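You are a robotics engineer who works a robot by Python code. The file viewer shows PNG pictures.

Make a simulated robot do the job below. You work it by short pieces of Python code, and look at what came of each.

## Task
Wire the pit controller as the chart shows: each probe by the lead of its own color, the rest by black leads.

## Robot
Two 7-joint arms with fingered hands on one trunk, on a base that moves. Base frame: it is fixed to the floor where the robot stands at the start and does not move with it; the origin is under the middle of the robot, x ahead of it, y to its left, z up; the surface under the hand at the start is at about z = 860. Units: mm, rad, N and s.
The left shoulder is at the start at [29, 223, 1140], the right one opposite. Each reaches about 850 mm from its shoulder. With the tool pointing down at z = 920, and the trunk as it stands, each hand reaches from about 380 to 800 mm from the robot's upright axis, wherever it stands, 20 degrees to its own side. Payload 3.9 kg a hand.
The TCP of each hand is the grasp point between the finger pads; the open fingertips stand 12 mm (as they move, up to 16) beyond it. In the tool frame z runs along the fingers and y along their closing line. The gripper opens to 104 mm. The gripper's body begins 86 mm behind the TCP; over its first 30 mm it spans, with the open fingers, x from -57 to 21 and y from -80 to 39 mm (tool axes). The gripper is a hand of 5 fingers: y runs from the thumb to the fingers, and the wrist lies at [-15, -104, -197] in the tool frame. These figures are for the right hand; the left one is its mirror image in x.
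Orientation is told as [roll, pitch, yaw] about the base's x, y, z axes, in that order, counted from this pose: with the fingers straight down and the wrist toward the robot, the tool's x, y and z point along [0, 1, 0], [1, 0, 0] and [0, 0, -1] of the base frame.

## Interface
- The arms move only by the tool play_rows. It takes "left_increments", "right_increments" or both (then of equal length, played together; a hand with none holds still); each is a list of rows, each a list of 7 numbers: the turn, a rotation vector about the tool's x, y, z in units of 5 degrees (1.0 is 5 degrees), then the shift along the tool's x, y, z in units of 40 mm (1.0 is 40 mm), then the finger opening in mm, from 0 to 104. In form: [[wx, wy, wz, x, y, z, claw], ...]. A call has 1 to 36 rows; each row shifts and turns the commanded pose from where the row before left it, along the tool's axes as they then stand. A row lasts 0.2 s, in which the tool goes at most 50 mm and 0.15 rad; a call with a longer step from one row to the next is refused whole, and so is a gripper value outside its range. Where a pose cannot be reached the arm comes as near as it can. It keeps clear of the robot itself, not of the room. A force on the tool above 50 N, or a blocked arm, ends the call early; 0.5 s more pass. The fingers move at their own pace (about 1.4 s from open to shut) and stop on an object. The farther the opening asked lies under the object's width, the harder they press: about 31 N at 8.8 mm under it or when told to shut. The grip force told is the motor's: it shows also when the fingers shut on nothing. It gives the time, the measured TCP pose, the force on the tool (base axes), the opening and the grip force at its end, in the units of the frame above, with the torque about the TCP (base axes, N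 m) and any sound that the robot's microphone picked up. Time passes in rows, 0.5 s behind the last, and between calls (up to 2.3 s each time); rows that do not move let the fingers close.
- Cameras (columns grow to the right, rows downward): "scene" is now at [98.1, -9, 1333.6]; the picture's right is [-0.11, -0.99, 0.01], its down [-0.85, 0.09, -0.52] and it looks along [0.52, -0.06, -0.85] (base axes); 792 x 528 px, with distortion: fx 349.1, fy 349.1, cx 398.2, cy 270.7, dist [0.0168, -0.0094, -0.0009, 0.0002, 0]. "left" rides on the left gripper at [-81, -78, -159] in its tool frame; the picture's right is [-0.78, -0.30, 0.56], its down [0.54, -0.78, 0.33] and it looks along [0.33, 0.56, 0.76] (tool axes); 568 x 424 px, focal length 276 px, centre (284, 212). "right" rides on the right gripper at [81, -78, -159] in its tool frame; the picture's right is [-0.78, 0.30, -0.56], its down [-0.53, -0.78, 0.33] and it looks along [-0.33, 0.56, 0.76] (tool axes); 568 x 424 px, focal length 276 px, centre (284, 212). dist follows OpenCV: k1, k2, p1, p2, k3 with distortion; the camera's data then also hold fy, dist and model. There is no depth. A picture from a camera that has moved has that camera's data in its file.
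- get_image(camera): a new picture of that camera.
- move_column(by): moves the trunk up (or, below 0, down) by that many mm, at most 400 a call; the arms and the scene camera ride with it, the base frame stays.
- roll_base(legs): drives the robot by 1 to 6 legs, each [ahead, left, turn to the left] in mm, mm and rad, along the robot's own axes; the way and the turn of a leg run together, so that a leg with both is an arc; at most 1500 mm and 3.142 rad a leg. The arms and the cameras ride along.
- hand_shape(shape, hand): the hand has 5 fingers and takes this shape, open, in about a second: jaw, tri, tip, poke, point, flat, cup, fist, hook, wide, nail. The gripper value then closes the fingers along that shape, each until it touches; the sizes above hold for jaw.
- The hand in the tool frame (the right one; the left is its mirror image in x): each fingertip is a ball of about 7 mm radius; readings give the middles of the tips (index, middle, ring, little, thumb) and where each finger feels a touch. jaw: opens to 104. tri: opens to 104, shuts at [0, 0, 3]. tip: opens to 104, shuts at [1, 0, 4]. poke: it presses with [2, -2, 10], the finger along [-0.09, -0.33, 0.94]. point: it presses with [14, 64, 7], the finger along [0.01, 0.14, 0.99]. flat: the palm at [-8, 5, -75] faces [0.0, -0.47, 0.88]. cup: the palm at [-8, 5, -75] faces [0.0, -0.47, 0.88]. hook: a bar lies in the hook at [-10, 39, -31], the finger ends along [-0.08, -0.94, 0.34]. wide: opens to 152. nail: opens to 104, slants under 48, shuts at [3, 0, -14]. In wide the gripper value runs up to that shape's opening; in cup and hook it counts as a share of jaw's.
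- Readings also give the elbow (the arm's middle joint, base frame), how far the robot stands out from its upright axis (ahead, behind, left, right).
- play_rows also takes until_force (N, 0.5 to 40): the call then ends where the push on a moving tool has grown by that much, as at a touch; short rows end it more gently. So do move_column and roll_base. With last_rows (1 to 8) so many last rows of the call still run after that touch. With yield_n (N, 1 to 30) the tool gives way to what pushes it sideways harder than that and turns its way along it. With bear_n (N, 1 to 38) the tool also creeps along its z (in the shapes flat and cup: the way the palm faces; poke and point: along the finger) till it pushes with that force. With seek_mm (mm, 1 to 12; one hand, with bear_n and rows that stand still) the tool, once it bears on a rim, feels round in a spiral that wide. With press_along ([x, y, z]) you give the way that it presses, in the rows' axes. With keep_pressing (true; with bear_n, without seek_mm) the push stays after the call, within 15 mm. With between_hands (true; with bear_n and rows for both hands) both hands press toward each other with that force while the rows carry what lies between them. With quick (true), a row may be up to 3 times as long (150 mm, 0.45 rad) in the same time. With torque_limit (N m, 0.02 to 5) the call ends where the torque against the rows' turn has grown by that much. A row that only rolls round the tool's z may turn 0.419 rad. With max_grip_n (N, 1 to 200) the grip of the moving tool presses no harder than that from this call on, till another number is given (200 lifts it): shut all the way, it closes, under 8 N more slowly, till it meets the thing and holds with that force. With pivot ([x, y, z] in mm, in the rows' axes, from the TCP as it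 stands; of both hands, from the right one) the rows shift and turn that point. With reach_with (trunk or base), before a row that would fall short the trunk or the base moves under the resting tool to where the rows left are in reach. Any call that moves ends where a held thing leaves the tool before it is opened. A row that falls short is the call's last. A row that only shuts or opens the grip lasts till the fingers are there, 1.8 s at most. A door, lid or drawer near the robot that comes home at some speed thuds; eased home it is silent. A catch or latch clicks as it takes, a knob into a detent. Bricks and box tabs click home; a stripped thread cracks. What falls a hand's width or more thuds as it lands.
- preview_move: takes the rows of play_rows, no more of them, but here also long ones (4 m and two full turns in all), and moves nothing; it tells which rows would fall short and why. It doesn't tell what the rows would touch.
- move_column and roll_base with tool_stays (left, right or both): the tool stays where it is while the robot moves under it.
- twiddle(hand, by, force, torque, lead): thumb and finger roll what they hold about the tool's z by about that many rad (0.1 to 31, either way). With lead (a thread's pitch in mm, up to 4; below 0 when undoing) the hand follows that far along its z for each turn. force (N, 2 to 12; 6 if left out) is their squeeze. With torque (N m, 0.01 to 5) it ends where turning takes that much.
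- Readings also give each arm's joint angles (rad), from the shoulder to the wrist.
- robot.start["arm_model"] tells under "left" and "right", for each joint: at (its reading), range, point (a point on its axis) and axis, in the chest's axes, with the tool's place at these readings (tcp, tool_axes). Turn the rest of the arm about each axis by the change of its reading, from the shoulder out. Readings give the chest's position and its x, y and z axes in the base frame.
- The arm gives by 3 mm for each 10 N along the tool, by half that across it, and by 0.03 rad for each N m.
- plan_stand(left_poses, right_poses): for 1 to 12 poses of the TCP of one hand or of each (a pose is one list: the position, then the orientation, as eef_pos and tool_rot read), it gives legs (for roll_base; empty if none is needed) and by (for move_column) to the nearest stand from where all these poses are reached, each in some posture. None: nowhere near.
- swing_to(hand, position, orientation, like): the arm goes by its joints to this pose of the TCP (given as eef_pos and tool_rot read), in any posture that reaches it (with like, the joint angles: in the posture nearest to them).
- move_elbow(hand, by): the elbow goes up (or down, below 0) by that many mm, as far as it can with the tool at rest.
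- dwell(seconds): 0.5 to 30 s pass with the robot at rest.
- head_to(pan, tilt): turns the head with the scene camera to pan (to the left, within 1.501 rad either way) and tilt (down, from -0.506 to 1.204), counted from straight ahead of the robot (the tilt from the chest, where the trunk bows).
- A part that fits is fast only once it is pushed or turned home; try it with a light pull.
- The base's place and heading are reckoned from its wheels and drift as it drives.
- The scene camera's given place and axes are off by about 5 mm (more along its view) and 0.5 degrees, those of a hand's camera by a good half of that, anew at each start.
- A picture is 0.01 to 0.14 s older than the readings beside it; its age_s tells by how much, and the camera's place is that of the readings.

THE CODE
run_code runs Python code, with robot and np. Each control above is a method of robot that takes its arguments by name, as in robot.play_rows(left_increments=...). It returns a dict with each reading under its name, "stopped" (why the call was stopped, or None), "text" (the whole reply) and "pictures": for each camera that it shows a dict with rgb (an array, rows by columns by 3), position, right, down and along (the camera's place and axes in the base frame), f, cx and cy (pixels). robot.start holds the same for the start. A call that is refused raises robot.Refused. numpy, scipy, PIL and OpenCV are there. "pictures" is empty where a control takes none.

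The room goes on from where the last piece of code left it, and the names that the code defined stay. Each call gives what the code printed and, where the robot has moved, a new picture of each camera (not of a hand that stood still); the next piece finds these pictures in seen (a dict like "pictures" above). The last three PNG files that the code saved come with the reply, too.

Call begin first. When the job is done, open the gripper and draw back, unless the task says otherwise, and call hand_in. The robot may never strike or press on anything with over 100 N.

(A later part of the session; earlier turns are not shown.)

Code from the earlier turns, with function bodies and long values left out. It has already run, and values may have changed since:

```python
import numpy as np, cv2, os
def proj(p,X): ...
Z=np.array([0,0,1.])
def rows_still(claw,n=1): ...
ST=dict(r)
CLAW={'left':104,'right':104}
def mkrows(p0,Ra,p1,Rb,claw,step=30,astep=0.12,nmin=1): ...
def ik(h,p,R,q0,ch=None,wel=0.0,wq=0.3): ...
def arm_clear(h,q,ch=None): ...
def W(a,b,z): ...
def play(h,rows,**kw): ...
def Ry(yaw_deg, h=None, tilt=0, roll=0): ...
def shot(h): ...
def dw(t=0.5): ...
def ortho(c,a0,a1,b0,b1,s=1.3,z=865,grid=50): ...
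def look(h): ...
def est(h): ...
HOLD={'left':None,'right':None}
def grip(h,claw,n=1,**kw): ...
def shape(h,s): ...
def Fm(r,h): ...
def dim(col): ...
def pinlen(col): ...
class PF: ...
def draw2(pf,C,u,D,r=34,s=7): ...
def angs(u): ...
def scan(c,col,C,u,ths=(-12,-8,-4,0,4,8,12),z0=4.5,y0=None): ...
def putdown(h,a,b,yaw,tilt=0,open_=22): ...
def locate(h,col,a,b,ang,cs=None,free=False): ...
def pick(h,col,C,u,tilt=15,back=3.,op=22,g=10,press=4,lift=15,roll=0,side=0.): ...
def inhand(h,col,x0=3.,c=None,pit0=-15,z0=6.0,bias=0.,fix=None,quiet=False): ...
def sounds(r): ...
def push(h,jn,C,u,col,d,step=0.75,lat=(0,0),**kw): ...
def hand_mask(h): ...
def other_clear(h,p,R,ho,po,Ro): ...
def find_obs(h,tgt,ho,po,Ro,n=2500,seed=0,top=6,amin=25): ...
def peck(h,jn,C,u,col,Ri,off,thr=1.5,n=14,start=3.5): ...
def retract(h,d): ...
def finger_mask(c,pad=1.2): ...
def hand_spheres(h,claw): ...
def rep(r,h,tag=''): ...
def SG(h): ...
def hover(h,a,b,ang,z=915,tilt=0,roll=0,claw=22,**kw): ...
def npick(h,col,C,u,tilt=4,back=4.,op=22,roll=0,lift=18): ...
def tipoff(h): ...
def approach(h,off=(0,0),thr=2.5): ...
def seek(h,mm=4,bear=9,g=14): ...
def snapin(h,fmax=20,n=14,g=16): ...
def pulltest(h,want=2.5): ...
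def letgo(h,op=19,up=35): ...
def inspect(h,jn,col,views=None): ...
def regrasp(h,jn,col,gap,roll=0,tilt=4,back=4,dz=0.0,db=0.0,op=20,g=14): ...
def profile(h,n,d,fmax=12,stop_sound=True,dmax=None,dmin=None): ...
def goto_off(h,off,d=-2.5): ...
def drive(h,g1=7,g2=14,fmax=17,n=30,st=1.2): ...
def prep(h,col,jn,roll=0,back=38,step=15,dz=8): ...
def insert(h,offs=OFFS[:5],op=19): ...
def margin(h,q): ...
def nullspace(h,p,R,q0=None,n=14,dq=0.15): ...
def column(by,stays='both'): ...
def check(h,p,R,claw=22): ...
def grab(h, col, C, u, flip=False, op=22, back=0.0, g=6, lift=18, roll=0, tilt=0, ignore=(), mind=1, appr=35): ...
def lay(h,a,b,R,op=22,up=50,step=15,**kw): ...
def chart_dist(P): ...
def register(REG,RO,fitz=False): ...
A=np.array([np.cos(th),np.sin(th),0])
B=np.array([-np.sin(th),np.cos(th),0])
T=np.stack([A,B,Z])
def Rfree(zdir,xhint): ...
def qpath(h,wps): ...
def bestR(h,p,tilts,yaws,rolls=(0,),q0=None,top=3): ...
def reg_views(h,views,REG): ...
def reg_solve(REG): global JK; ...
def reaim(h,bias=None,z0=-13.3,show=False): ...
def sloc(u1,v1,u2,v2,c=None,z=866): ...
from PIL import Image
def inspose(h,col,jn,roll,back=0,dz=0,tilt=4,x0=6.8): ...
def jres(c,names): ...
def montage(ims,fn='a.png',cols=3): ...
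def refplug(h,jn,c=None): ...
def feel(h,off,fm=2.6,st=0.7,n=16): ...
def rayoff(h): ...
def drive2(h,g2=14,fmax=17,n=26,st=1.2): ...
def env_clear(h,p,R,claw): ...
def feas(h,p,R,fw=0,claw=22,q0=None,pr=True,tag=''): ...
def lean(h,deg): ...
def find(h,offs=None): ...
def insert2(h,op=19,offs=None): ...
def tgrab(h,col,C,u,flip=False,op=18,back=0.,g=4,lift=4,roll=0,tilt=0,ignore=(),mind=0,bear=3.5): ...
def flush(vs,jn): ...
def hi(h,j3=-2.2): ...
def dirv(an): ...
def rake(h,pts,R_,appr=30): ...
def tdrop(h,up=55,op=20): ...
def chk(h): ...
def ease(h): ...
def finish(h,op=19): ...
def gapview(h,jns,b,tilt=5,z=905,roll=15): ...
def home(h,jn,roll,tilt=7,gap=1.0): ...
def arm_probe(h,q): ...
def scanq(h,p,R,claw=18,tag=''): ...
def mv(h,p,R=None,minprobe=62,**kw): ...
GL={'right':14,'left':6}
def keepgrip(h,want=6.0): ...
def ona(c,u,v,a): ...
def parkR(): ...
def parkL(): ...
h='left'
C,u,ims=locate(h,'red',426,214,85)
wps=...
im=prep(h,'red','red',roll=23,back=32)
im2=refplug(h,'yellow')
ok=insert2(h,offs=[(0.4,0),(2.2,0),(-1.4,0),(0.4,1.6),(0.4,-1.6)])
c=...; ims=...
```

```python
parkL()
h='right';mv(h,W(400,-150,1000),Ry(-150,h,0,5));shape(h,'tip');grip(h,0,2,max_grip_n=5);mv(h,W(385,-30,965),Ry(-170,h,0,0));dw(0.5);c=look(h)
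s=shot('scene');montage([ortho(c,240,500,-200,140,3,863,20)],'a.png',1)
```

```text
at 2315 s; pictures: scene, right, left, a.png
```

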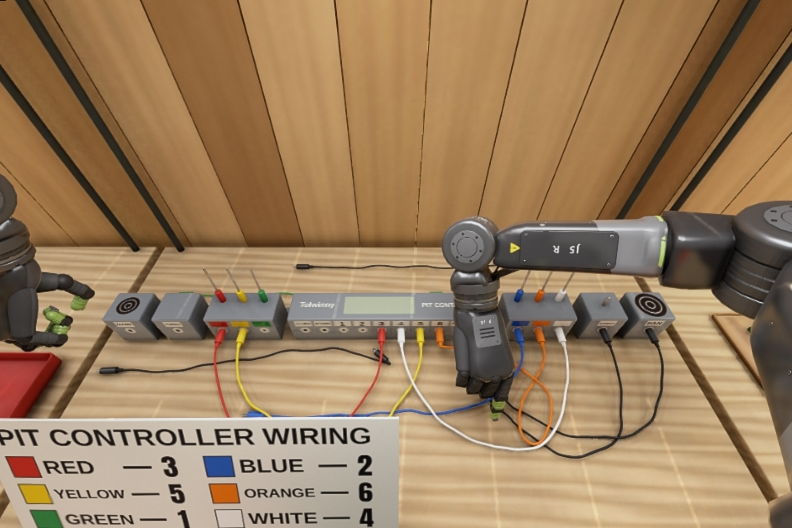

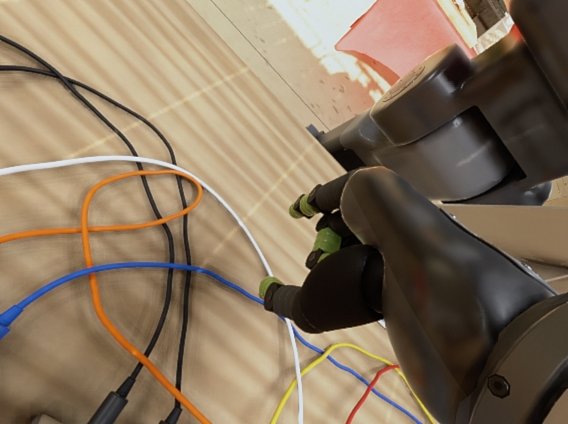

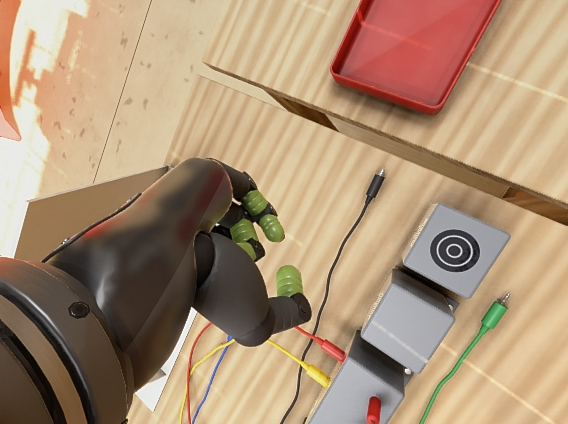

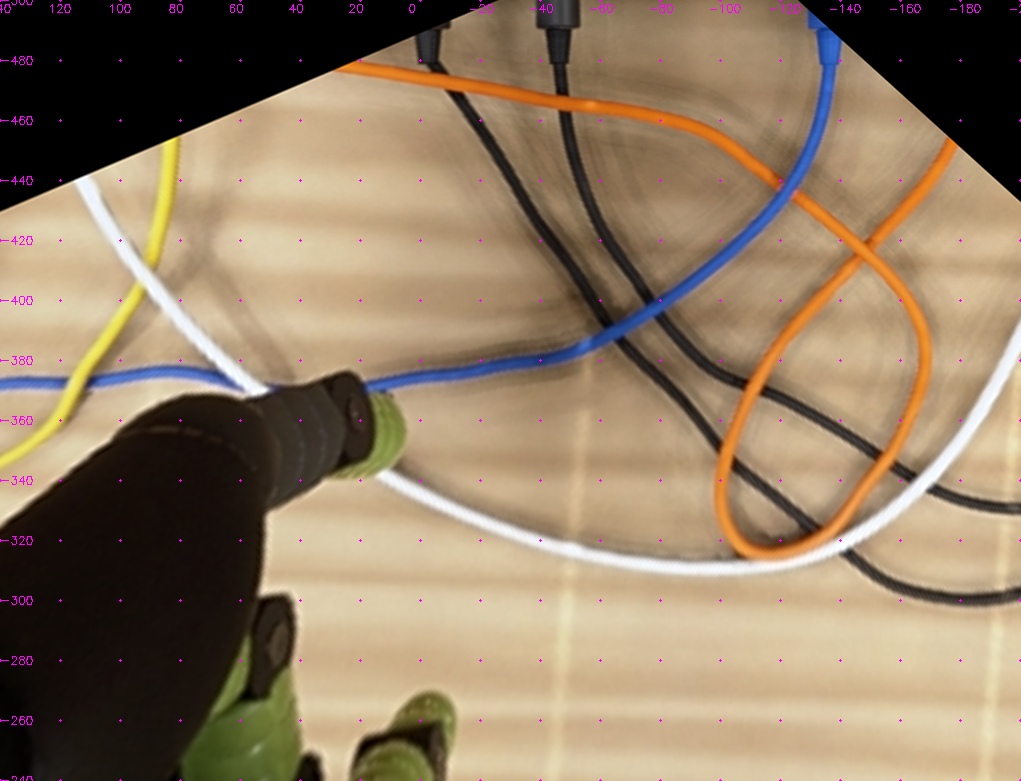

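```python
grip(h,18,2,max_grip_n=6)
r=tgrab(h,'bluecord',W(377,-33,866),dirv(-82),op=18,g=6,lift=14,bear=3.0);print(ST['right_fingertips'])
c=look(h);Image.fromarray(c['rgb'][190:350,200:360]).resize((640,640),Image.LANCZOS).save('a.png')
```

```text
touch z 873.5 w 17.7 g 0.1 F [ 0.36 -0.72  0.9 ] touch [] stopped in row 8 (right hand): the force on the tool changed 
shut z 873.9 w 0.0 g 5.3 F [-1.27 -0.27  4.86] touch [[2.3, -10.9, 13.2]]  
lift z 886.2 w 0.0 g 6.0 F [-0.06 -0.13  0.5 ] touch []  
[[1.8, 5.4, 4.1], [-9.4, -1.9, -59.8], [-24.8, -5.7, -63.8], [-37.0, -6.1, -71.2], [0.4, -7.6, 4.1]]
at 2326 s; pictures: scene, right, a.png
```

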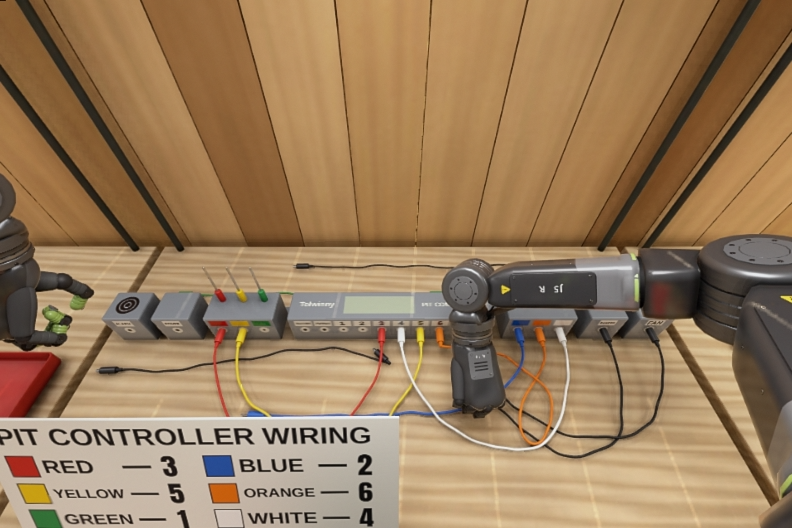

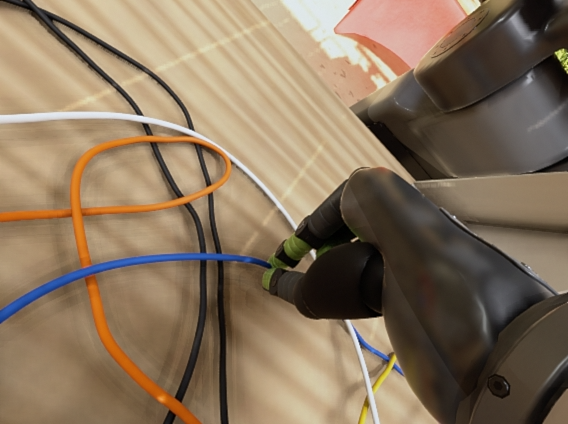

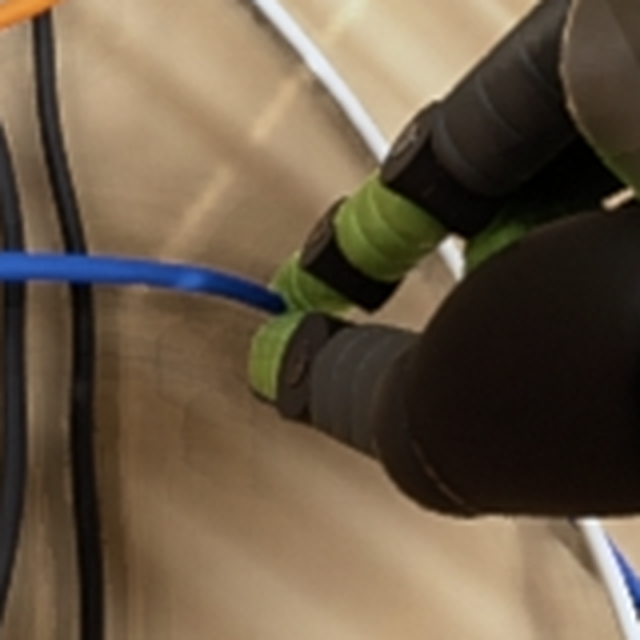

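```python
HOLD[h]=None;c1=c
mv(h,W(385,-110,950),Ry(-150,h,0,0));dw(0.5);c2=look(h)
mv(h,W(330,-60,950),Ry(-200,h,0,10));dw(0.5);c3=look(h)
def blue_a(c,b,z):
    A_=np.arange(350,470,0.5);uv=np.array([proj(c,W(a,b,z)) for a in A_]);im=c['rgb'].astype(float)
    import cv2
    px=cv2.remap(im.astype(np.float32),uv[:,0].astype(np.float32)[None],uv[:,1].astype(np.float32)[None],cv2.INTER_LINEAR)[0]
    w=np.clip(px[:,2]-px[:,0]-30,0,None)
    return (w*A_).sum()/w.sum() if w.sum()>50 else np.nan
for b in (-40,-55,-70,-85,-100,-115):
    best_=None
    for z in np.arange(861,900,0.5):
        v=np.array([blue_a(c_,b,z) for c_ in (c1,c2,c3)]);v=v[~np.isnan(v)]
        if len(v)>=2 and (best_ is None or v.std()<best_[0]): best_=(v.std(),z,v.mean(),len(v))
    print(b,np.round(best_,1) if best_ else None)
```

```text
-40 [  3.1 861.  365.6   2. ]
-55 [  0.  871.  379.6   2. ]
-70 [  0.1 885.  393.3   2. ]
-85 [  0.  898.5 407.2   2. ]
-100 [  5.7 899.5 425.5   2. ]
-115 [ 36.2 899.5 399.1   2. ]
at 2332 s; pictures: scene, right
```

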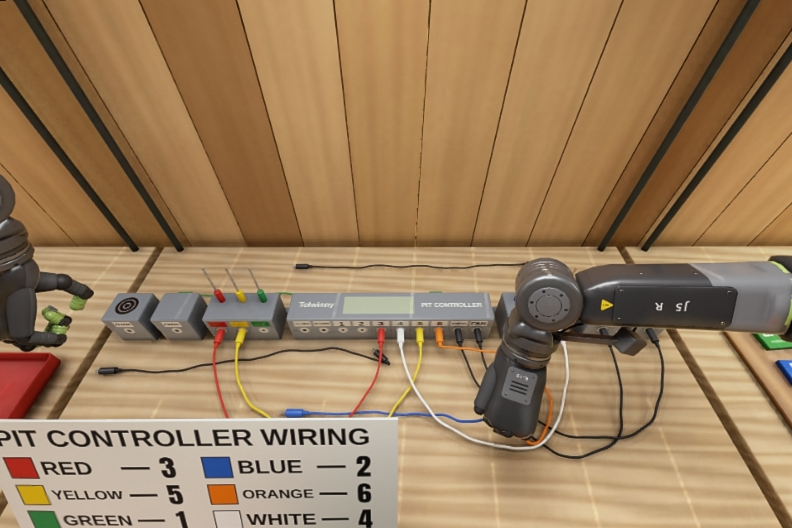

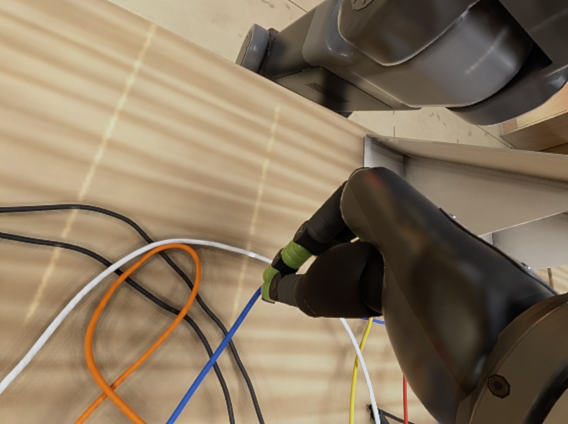

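```python
rep(dw(0.5),h,'now')
r=mv(h,W(365,-115,935),Ry(-185,h,0,0),step=8);rep(r,h,'drawn')
r=mv(h,W(360,-112,900),Ry(-185,h,0,0),step=8);grip(h,24,3);p,R=est(h);r=mv(h,p+70*Z,R,step=10);rep(r,h,'free');dw(0.5)
s=shot('scene');Image.fromarray(s['rgb'][290:528,200:680]).resize((1440,714),Image.LANCZOS).save('s.png')
```

```text
now z 950.9 w 0.0 g 5.2 F [ 4.67 -2.14 -1.62] touch []  
drawn z 934.8 w 0.0 g 5.9 F [-0.43 -0.58  0.5 ] touch []  
free z 969.8 w 21.5 g 0.0 F [-0.45  0.37 -0.7 ] touch []
at 2341 s; pictures: scene, right, s.png
```

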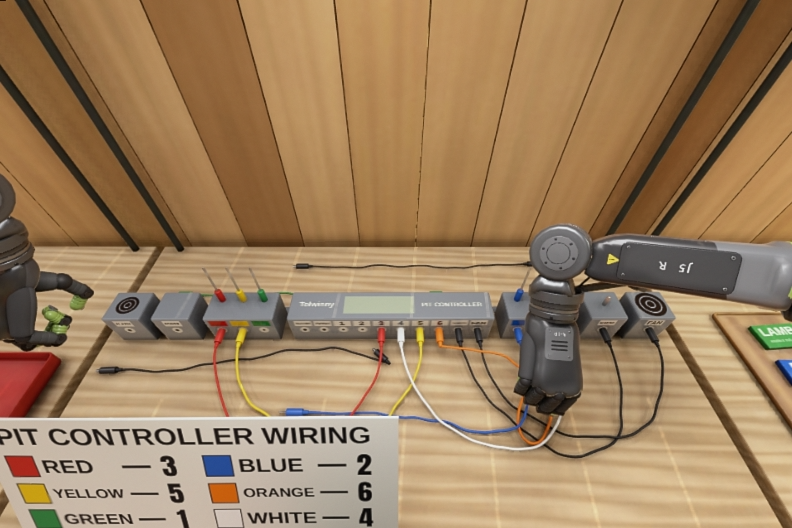

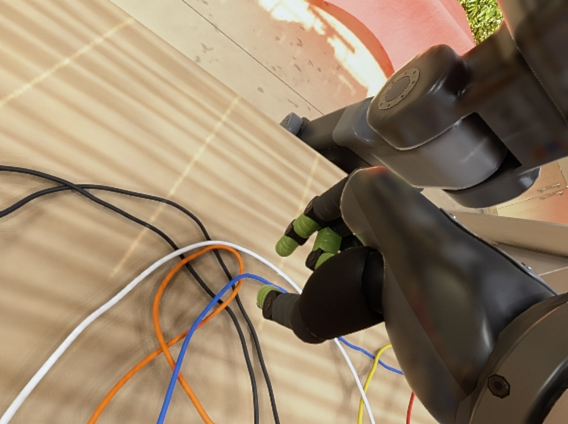

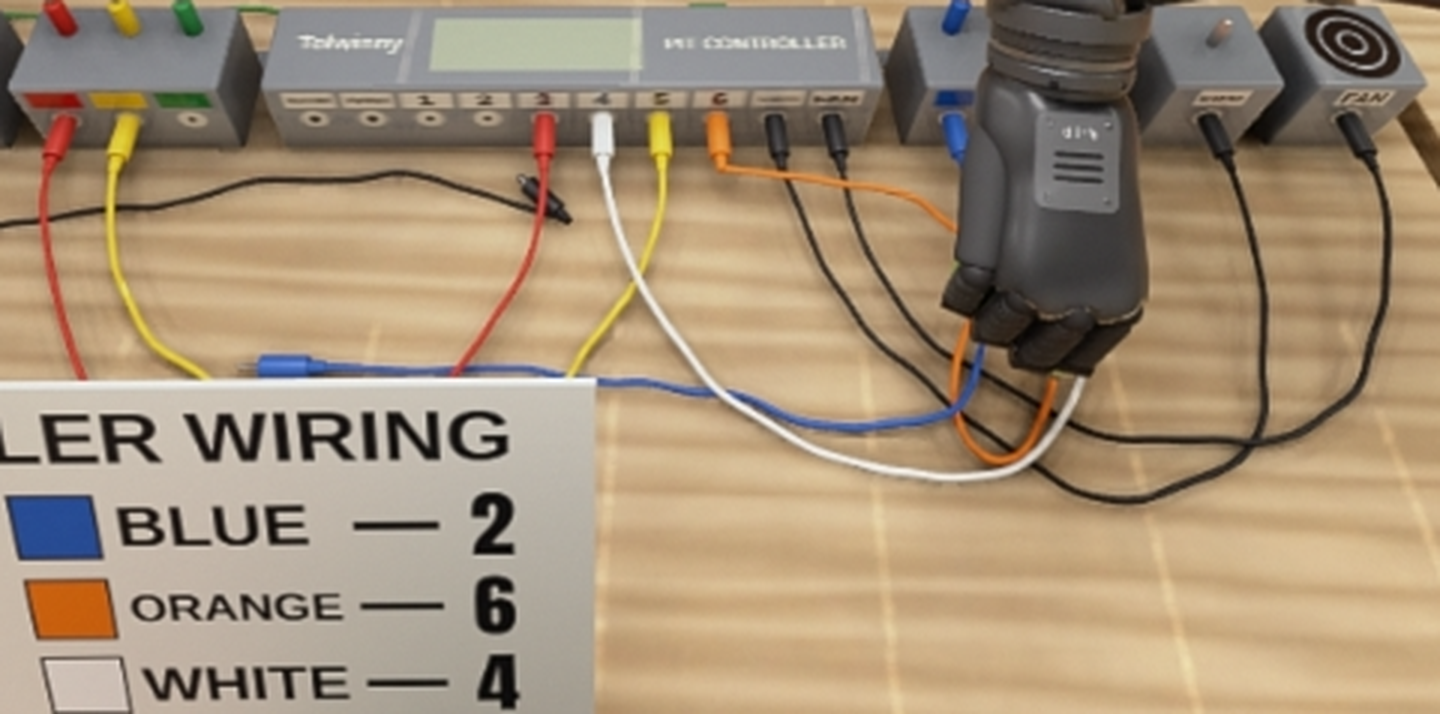

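```python
shape(h,'nail');grip(h,22,2,max_grip_n=6)
mv(h,W(400,-200,985),Ry(-110,h,5,10));c,ims=gapview(h,['white','orange','blue'],-170,z=925)
mv(h,W(376,-400,1030),Ry(-115,h,0,20))
h='left';shape(h,'tip');grip(h,18,2,max_grip_n=5);mv(h,W(400,350,1010),Ry(170,h,0,10));hover(h,370,275,90,z=935,claw=18);hi(h);dw(0.5)
C,u,i2=locate(h,'blue',370,275,90);c=look(h);montage(ims+i2,'a.png',4);Image.fromarray(ortho(c,280,530,130,420,3,863,20)).save('b.png')
```

```text
plug [371.55 279.21 866.  ] ang 88.9 pitch 0.0 q 0.66
 refined [371.51 279.31 866.  ] ang 89.4 pitch 0.0 q 0.37
at 2361 s; pictures: scene, right, left, a.png, b.png
```

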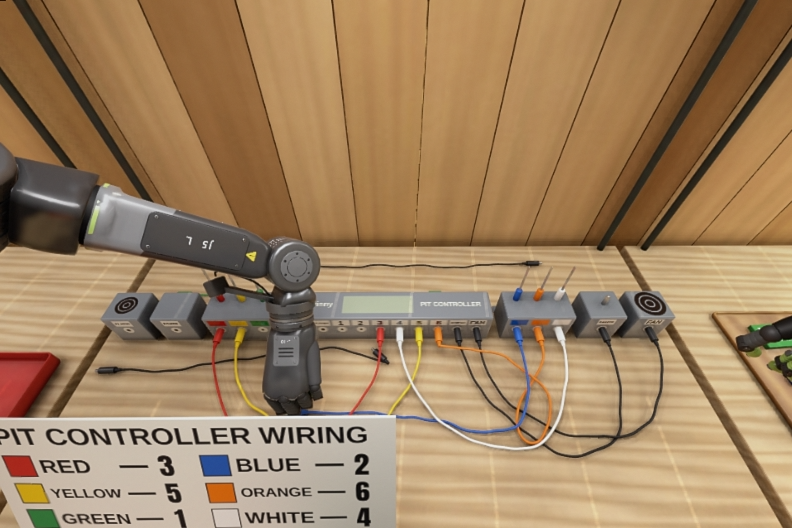

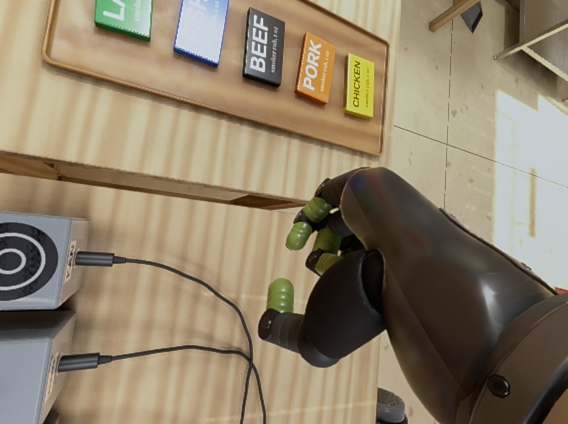

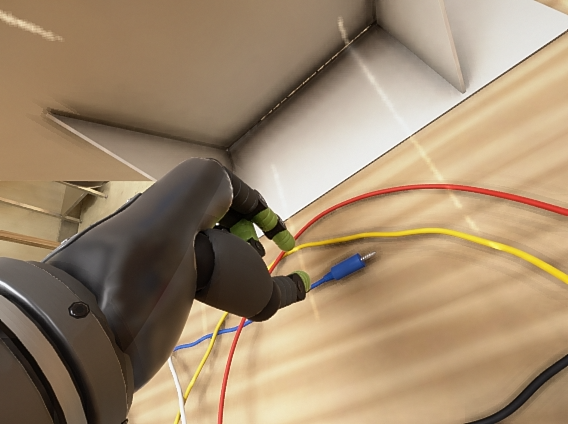

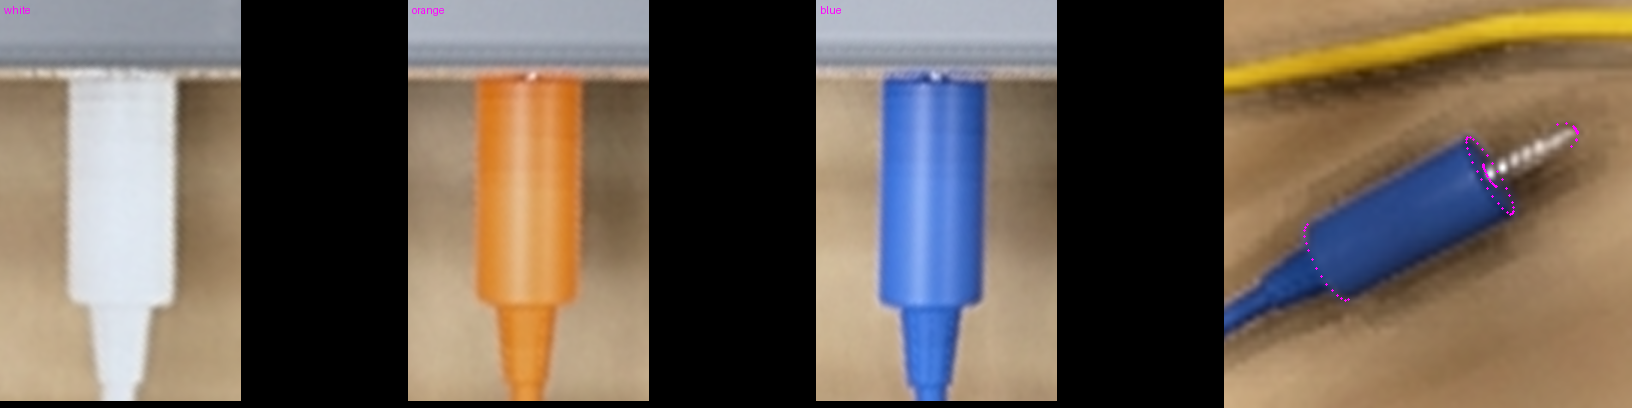

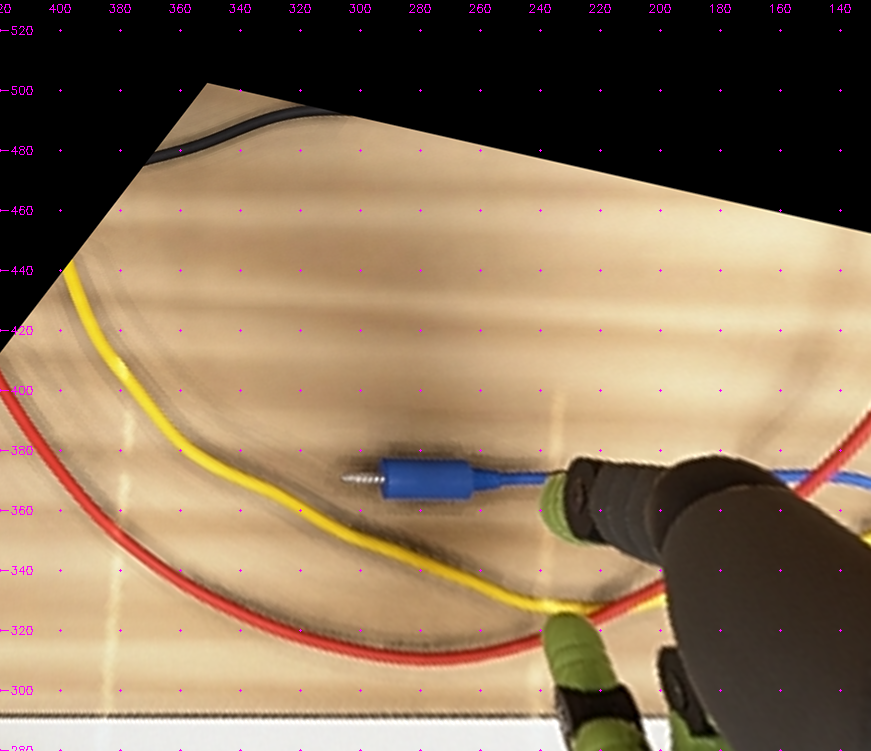

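```python
r=tgrab(h,'blue',C,u,back=3,op=17)
mv(h,W(422,258,876),Ry(162,h,0),step=8,ignore=('table',));rep(dw(0.5),h,'slide');tdrop(h)
shape(h,'nail');grip(h,22,2,max_grip_n=6);hover(h,422,260,72,z=922);hi(h);dw(0.5)
C,u,ims=locate(h,'blue',422,260,72);montage(ims)
```

```text
touch z 873.2 w 18.6 g 0.1 F [-0.47 -0.17  1.2 ] touch [[-4.3, -20.5, 12.0]] stopped in row 8 (left hand): the force on the tool changed  
shut z 873.7 w 4.7 g 3.6 F [ 0.69 -0.11  4.94] touch [[-1.9, 9.4, 8.6], [0.0, -5.2, 4.5]]  
lift z 874.9 w 3.1 g 3.7 F [ 0.01 -0.63 -0.2 ] touch [[-0.4, 5.6, 4.8], [0.2, -5.9, 4.0]]  
slide z 877.6 w 3.1 g 4.0 F [ 0.01 -0.17  0.2 ] touch [[-1.7, 5.7, 5.5], [0.1, -7.2, 4.1]]  
plug [422.51 260.97 866.  ] ang 70.6 pitch 0.0 q 0.66
 refined [422.45 261.19 866.  ] ang 70.5 pitch 0.0 q 0.37
at 2380 s; pictures: scene, left, a.png
```

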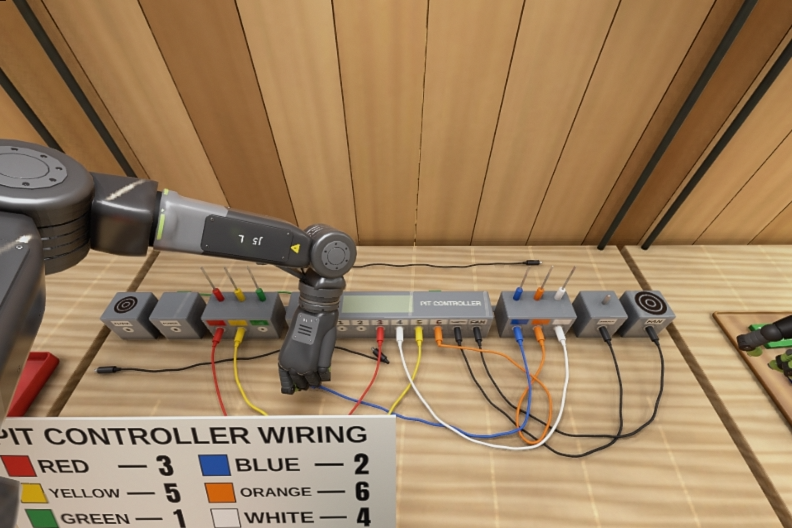

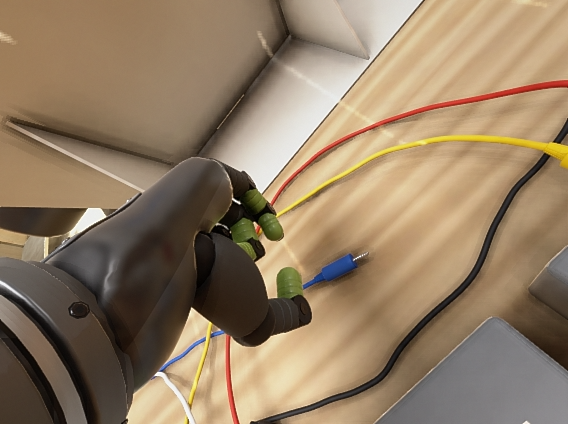

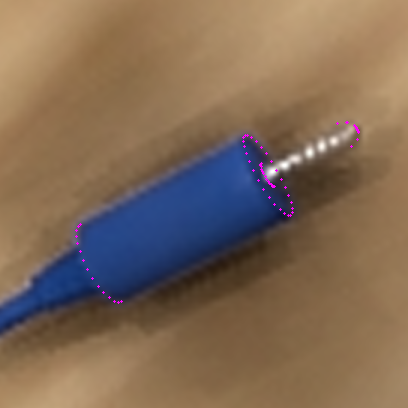

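```python
ims=npick(h,'blue',C,u,tilt=7,op=22);GL['left']=6;keepgrip(h)
for P_,R_1 in [(W(425,255,915),Ry(155,h,7,5)),(W(445,200,925),Ry(115,h,7,18)),(W(450,172,912),Ry(92,h,7,23))]: mv(h,P_,R_1,step=15);hi(h,-2.25)
im=prep(h,'blue','c2',roll=23,back=34);print(ST['left_joint angles'],tipoff(h),arm_clear(h,ST['left_joint angles']),ST['left_grasp_force']);im2=refplug(h,'c3');montage(ims+[im,im2]);lean(h,2);chk(h)
```

```text
touch z 853.3 w 22.0 g 0.0 F [-0.56 -0.52  0.4 ] touch [] stopped in row 8 (left hand): the force on the tool changed  
shut z 852.9 w 10.7 g 6.2 F [0.18 0.11 2.32] touch [[-3.6, 6.7, -11.5], [-1.3, -6.8, -13.7]]  
lift z 870.3 w 9.2 g 6.1 F [-0.32 -0.27  0.12] touch [[-2.9, 6.4, -15.2], [-2.8, -6.2, -16.3]]  
axis z in tool at pick -12.6
inhand C [ -7.6   -0.04 -12.81] yaw -0.9 pitch -7.8 (raw -7.8) tip [-34.84  -0.49  -9.06] scan [0.55 0.52 0.49 0.47 0.5  0.54 0.59]
flat raw pitch -8.1 (true -7.0)
inhand C [ -8.14  -1.28 -12.83] yaw -3.0 pitch -3.7 tip [-35.55  -2.74 -11.05] tries 3
[1.658, 0.258, -2.22, 1.922, -1.812, 1.206, 0.19] [-33.7   -0.53  10.55] 120.2963116732909 5.9
c3 offset [ 0.3  -0.38  0.  ] view [-0.03 -0.12 -0.99] q 0.74 axis [ 1.   -0.    0.01]
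{'table': 24, 'ctrl': 20, 'plugs': 4} q [ 1.62  0.25 -2.19  1.76 -1.71  1.21  0.07] err 0.0 margin 0.38 arm 155
{'table': 24, 'ctrl': 3, 'plugs': 4} q [ 1.61  0.24 -2.18  1.69 -1.69  1.21  0.01] err 0.0 margin 0.38 arm 153
at 2396 s; pictures: scene, left, a.png
```

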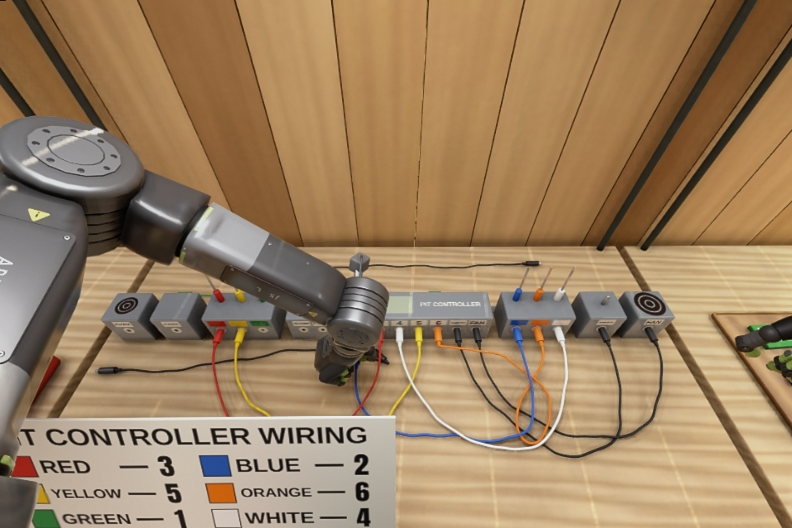

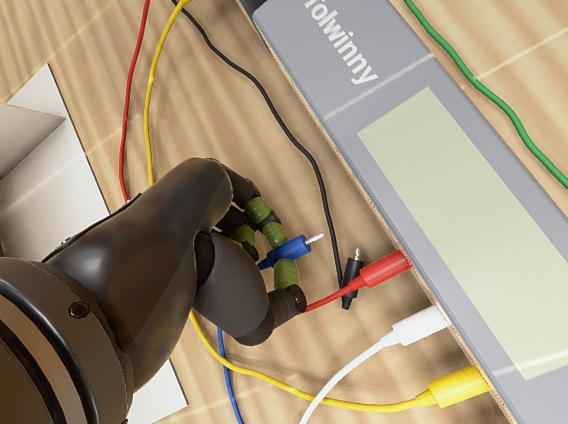

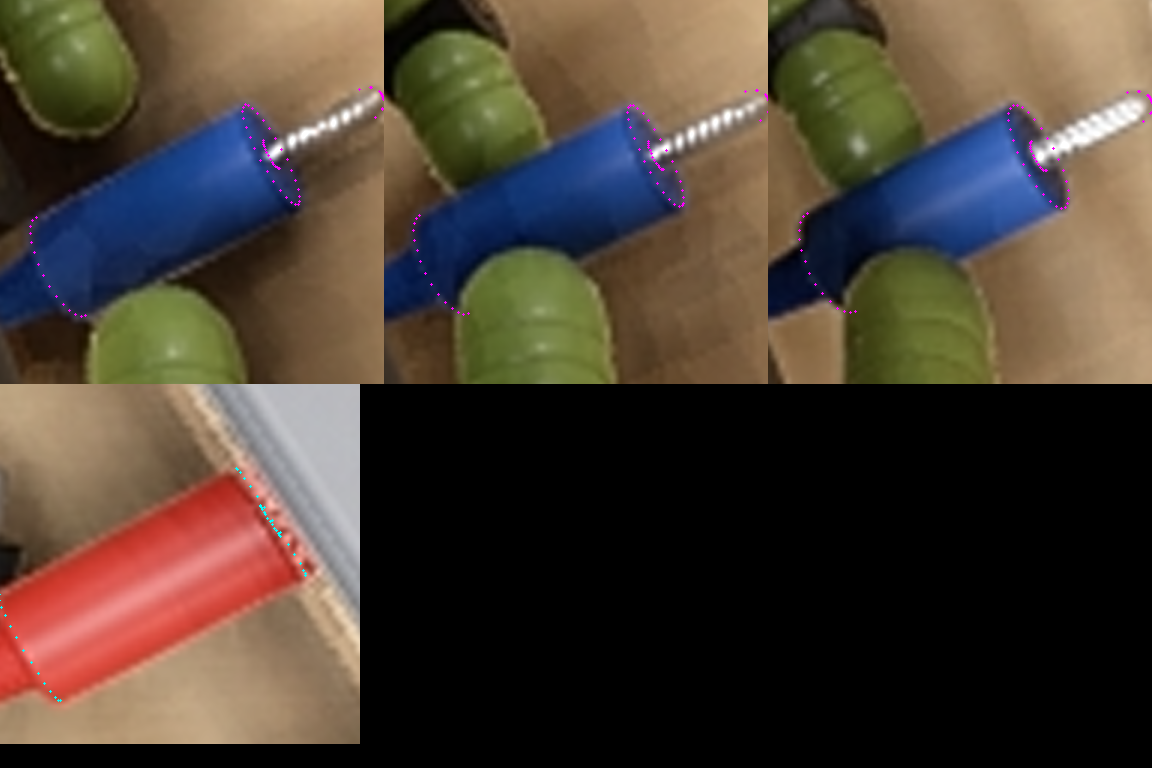

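```python
ok=insert2(h,offs=[(0.5,0),(2.3,0),(-1.3,0),(0.5,1.6),(0.5,-1.6)])
if ok:
    c,ims=gapview(h,['c2','c3','c4'],140,z=905);montage(ims);parkL()
```

```text
feel [-0.   1.5] at [-0.2  0. ] -1.7:0.1 -1.2:-0.2 -0.1:0.2 0.4:-0.1 1.0:0.5 2.7:0.6 2.6:1.0 2.6:1.2 3.6:1.8
snap 4.2:3.3 5.2:4.1 6.7:3.1 7.1:3.8 7.5:4.8 7.9:5.8 8.6:8.2(-0.1,1.2) 9.6:8.7(0.1,1.6) 10.2:9.2(-0.4,1.4) 10.6:9.7 11.6:10.6 12.0:11.9 14.2:9.2 | tip [14.21 -0.79  1.19] F [-9.19  0.07  0.27] w 7.1 6.8 ['heard: snap'] 
15.6:10.1(-0.4,0.7) 15.6:9.8(-0.2,0.5) 16.0:11.7(0.2,0.5) 15.6:13.4(-1.0,0.7) | tip [15.56 -0.12  1.49]
pull 15.1:-11.7 15.0:-9.2 14.7:-7.2 14.3:-3.6 13.8:-2.7 13.4:1.2 12.2:4.6 | tip [12.22 -0.18  1.99] F [ 4.56 -0.47 -0.64] 
SEATED c2 (array([13.45, -0.52,  1.69]), array([ 1.22, -0.17, -0.51]))
at 2446 s; pictures: scene, left, a.png
```

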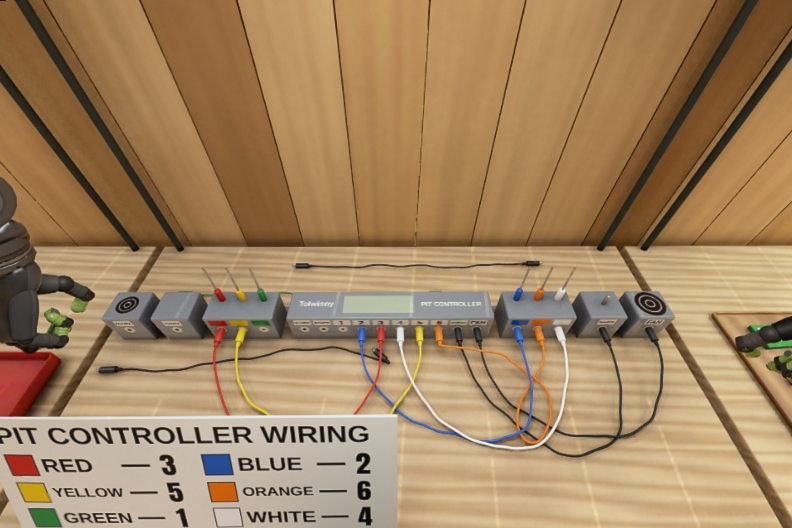

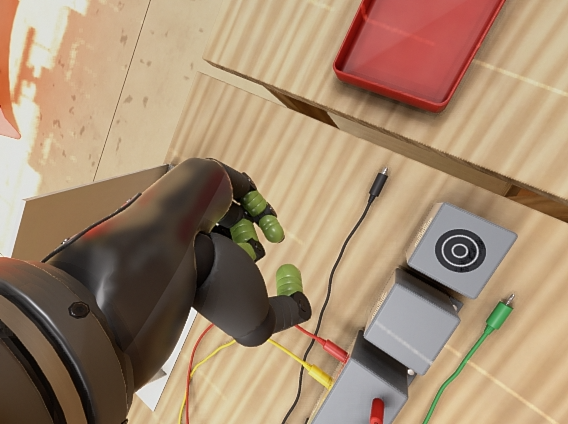

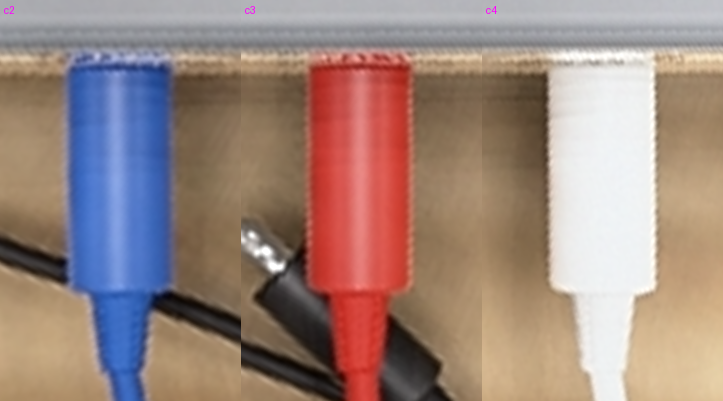

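```python
h='right';shape(h,'tip');grip(h,18,2,max_grip_n=5)
for P_,R_1 in [(W(450,-200,1080),Ry(-70,h,0,15)),(W(560,-40,1060),Ry(-15,h,0,5)),(W(640,15,960),Ry(0,h,-10,10))]: mv(h,P_,R_1);hi(h,-2.15)
dw(0.5);C,u,ims=locate(h,'green',630,12,-90);t=T@C
R1_=Ry(0,h,-10,11);pin=np.array([0.7,-0.4,3.5]);pg=C-R1_@pin+1.0*A
check(h,pg+4*Z,R1_,18);print(arm_probe(h,ik(h,pg,R1_,ST['right_joint angles'],wq=1)[0]));montage(ims)
```

```text
plug [628.82  14.68 866.  ] ang -90.1 pitch 0.0 q 0.60
 refined [628.87  15.42 866.  ] ang -90.1 pitch 0.0 q 0.20
{'table': -2, 'ctrl': 6} q [ 1.58  0.18 -2.25  1.27 -1.94  0.9  -1.81] err 0.0 margin 0.31 arm 273
98.66334527437878
at 2460 s; pictures: scene, right, a.png
```

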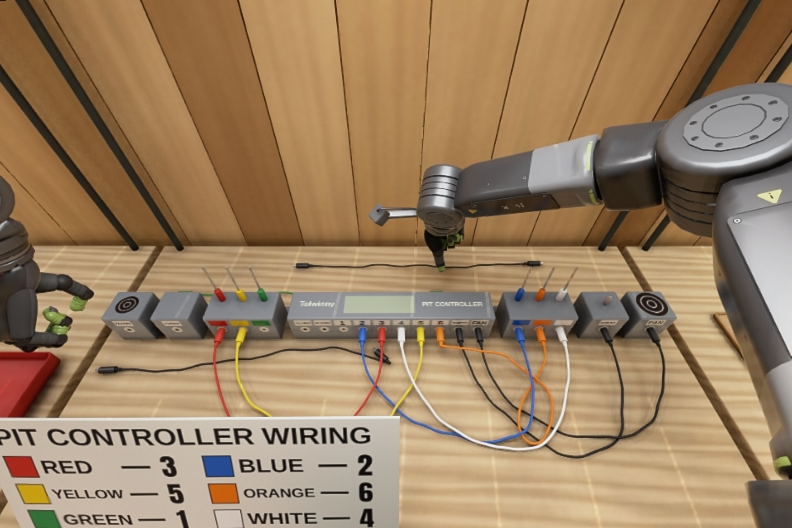

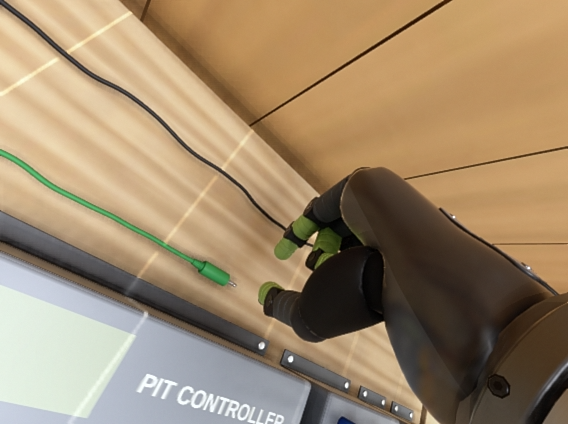

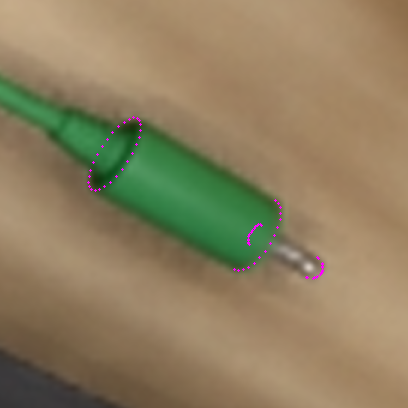

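```python
pg=pg+2*B
mv(h,pg+45*Z,R1_,mind=1);mv(h,pg+17*Z,R1_,mind=1,fine=2,step=10,ignore=('table',))
p,R=est(h);r=play(h,mkrows(p,R,p-18*Z,R,18,step=2),until_force=2.0);rep(r,h,'touch');p,R=est(h);t=T@p;print(t)
R2_=Ry(0,h,-10,3)
mv(h,W(t[0]+14,t[1],t[2]+0.5),R2_,step=3,astep=0.04,ignore=('table',),mind=2)
p,R=est(h);r=play(h,mkrows(p,R,p-8*Z,R,18,step=2),until_force=2.0)
dn=[float(x) for x in R2_.T@(-Z)];play(h,rows_still(18,2),bear_n=3.5,press_along=dn);CLAW[h]=0
r=play(h,rows_still(0,3),bear_n=3.5,press_along=dn,max_grip_n=5);rep(r,h,'shut');HOLD[h]='green'
p,R=est(h);r=play(h,mkrows(p,R,p+4*Z,R,0,step=3)+rows_still(0,1));rep(r,h,'lift')
r=mv(h,W(663,15,877),Ry(-3,h,-10,0),step=8,ignore=('table',));rep(r,h,'carry')
tdrop(h,up=70);shape(h,'nail');grip(h,20,2,max_grip_n=6);mv(h,W(660,32,925),Ry(-3,h,-10,0));dw(0.5)
C,u,ims=locate(h,'green',663,13,-88);c=look(h);montage([ortho(c,590,790,-80,160,3,863,20)]+ims,'a.png',2)
```

```text
touch z 875.7 w 18.0 g 0.0 F [-0.03  0.09  1.8 ] touch [[2.7, 16.7, 12.0]] stopped in row 8 (right hand): the force on the tool changed 
[631.24  16.38 875.78]
shut z 872.8 w 5.4 g 4.6 F [ 1.2  -0.28  3.17] touch [[0.6, 5.9, 6.9], [1.2, -6.9, 6.5]]  
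lift z 876.2 w 3.3 g 3.2 F [ 0.03 -0.09  0.3 ] touch [[0.8, 4.5, 6.0], [0.8, -5.8, 5.5]]  
carry z 876.5 w 3.5 g 3.6 F [-0.8   0.46  0.  ] touch [[1.2, 3.3, 6.0], [0.0, -6.1, 5.3]]  
plug [662.76  15.18 866.  ] ang -87.3 pitch 0.0 q 0.61
 refined [662.77  15.62 866.  ] ang -87.7 pitch 0.0 q 0.12
at 2481 s; pictures: scene, right, a.png
```

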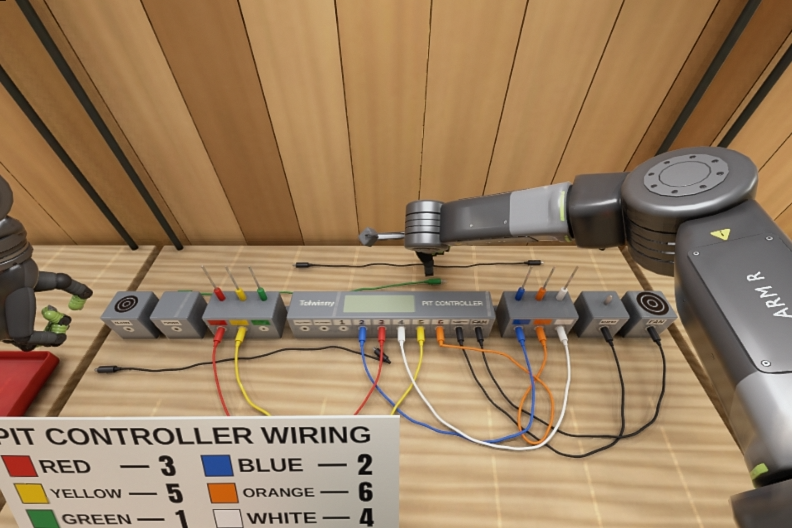

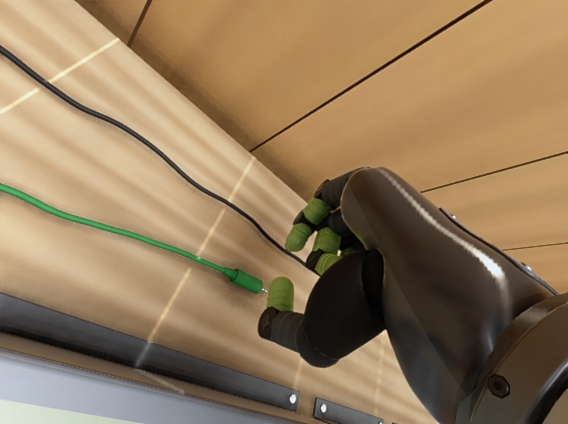

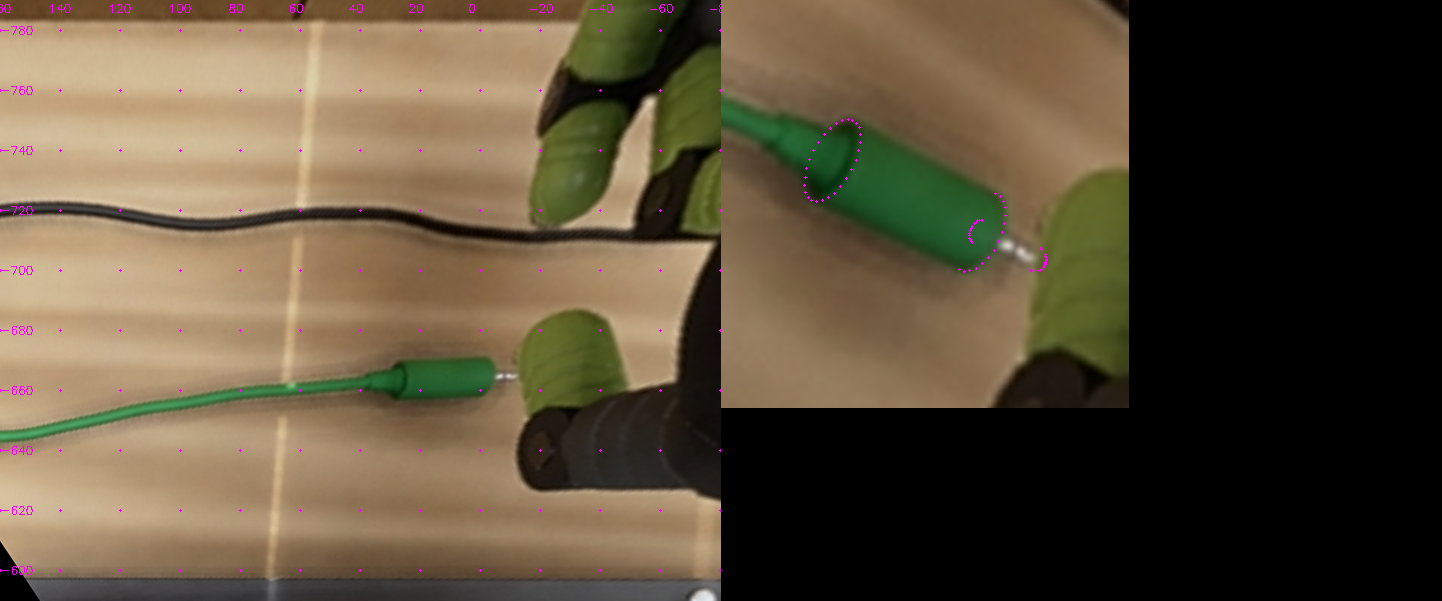

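```python
r=grab(h,'green',C,u,flip=True,op=20,back=0,tilt=-8,g=6,lift=18);GL['right']=6;rep(dw(1.0),h,'hold');keepgrip(h);keepgrip(h)
assert 4<ST['right_grasp_force']<10 and ST['right_gripper_width']>5.5
wps=[(W(660,30,990),Ry(-15,h,-8,0)),(W(625,70,1060),Ry(-70,h,0,12)),(W(620,110,1130),Ry(-125,h,0,45)),(W(645,190,1280),Ry(-145,h,0,72)),(W(650,230,1410),Ry(-145,h,0,85)),(W(640,220,1530),Ry(-145,h,0,95))]
qpath(h,wps)
for P_,R_1 in wps:
    r=mv(h,P_,R_1,step=16);rep(r,h,'up');keepgrip(h)
dw(2.0)
```

```text
touch z 853.4 w 19.2 g 0.1 F [-0.18 -0.38  1.3 ] touch [[5.5, 13.2, -5.1]] stopped in row 7 (right hand): the force on the tool changed 
shut z 854.7 w 7.5 g 5.8 F [-0.28 -0.59  3.35] touch [[4.0, 8.2, -11.7], [3.5, -6.8, -15.5]]  
lift z 870.7 w 7.2 g 5.8 F [0.28 0.25 0.06] touch [[2.6, 4.6, -13.8], [2.9, -7.1, -15.0]]  
hold z 870.6 w 7.3 g 6.0 F [ 0.04 -0.08 -0.14] touch [[2.4, 5.4, -13.1], [2.5, -7.4, -15.1]]  
[660.  30. 990.] [ 1.67  0.23 -2.    1.39 -2.09  1.25 -1.59] e 0.0 margin 0.48 arm 275 wrist [ 562.   69. 1187.] elbow [ 414. -172. 1296.] {'table': 17, 'ctrl': 21}
[ 625.   70. 1060.] [ 1.7   0.09 -1.79  1.16 -1.71  1.71 -0.89] e 0.0 margin 0.29 arm 279 wrist [ 590.  122. 1275.] elbow [ 419. -125. 1311.] {}
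[ 620.  110. 1130.] [ 1.69  0.29 -1.52  1.37 -1.49  1.54  0.11] e 0.0 margin 0.29 arm 283 wrist [ 570.   65. 1343.] elbow [ 409. -190. 1310.] {}
[ 645.  190. 1280.] [ 1.84  0.2  -1.41  1.44 -1.7   1.33  0.66] e 0.0 margin 0.52 arm 302 wrist [ 509.  113. 1440.] elbow [ 404. -160. 1363.] {}
[ 650.  230. 1410.] [ 2.    0.1  -1.32  1.27 -1.73  1.28  0.64] e 0.0 margin 0.50 arm 304 wrist [ 488.  135. 1531.] elbow [ 390. -126. 1412.] {}
[ 640.  220. 1530.] [ 2.13  0.08 -1.23  1.13 -1.72  1.26  0.57] e 0.0 margin 0.49 arm 307 wrist [ 463.  114. 1617.] elbow [ 367. -122. 1453.] {}
up z 988.5 w 7.7 g 6.5 F [-0.13  0.38 -0.7 ] touch [[3.2, 5.3, -12.5], [2.8, -7.0, -14.5]]  
up z 1058.9 w 7.7 g 5.7 F [-0.28 -0.1   0.  ] touch [[2.4, 5.4, -13.9], [3.2, -6.9, -14.9]]  
up z 1129.7 w 7.3 g 5.6 F [-0.28 -0.42  0.9 ] touch [[2.3, 4.2, -12.9], [2.0, -6.5, -15.1]]  
up z 1278.6 w 7.6 g 6.0 F [ 0.21 -0.88 -0.8 ] touch [[4.1, 4.8, -13.6], [3.4, -7.1, -15.1]]  
up z 1410.9 w 7.3 g 5.4 F [ 0.13 -0.38 -0.5 ] touch [[3.2, 5.0, -13.5], [2.9, -7.9, -12.9]]  
up z 1529.6 w 7.3 g 6.0 F [-0.54  0.02  0.  ] touch [[3.5, 4.1, -12.1], [1.9, -8.1, -13.4]]
at 2509 s; pictures: scene, right
```

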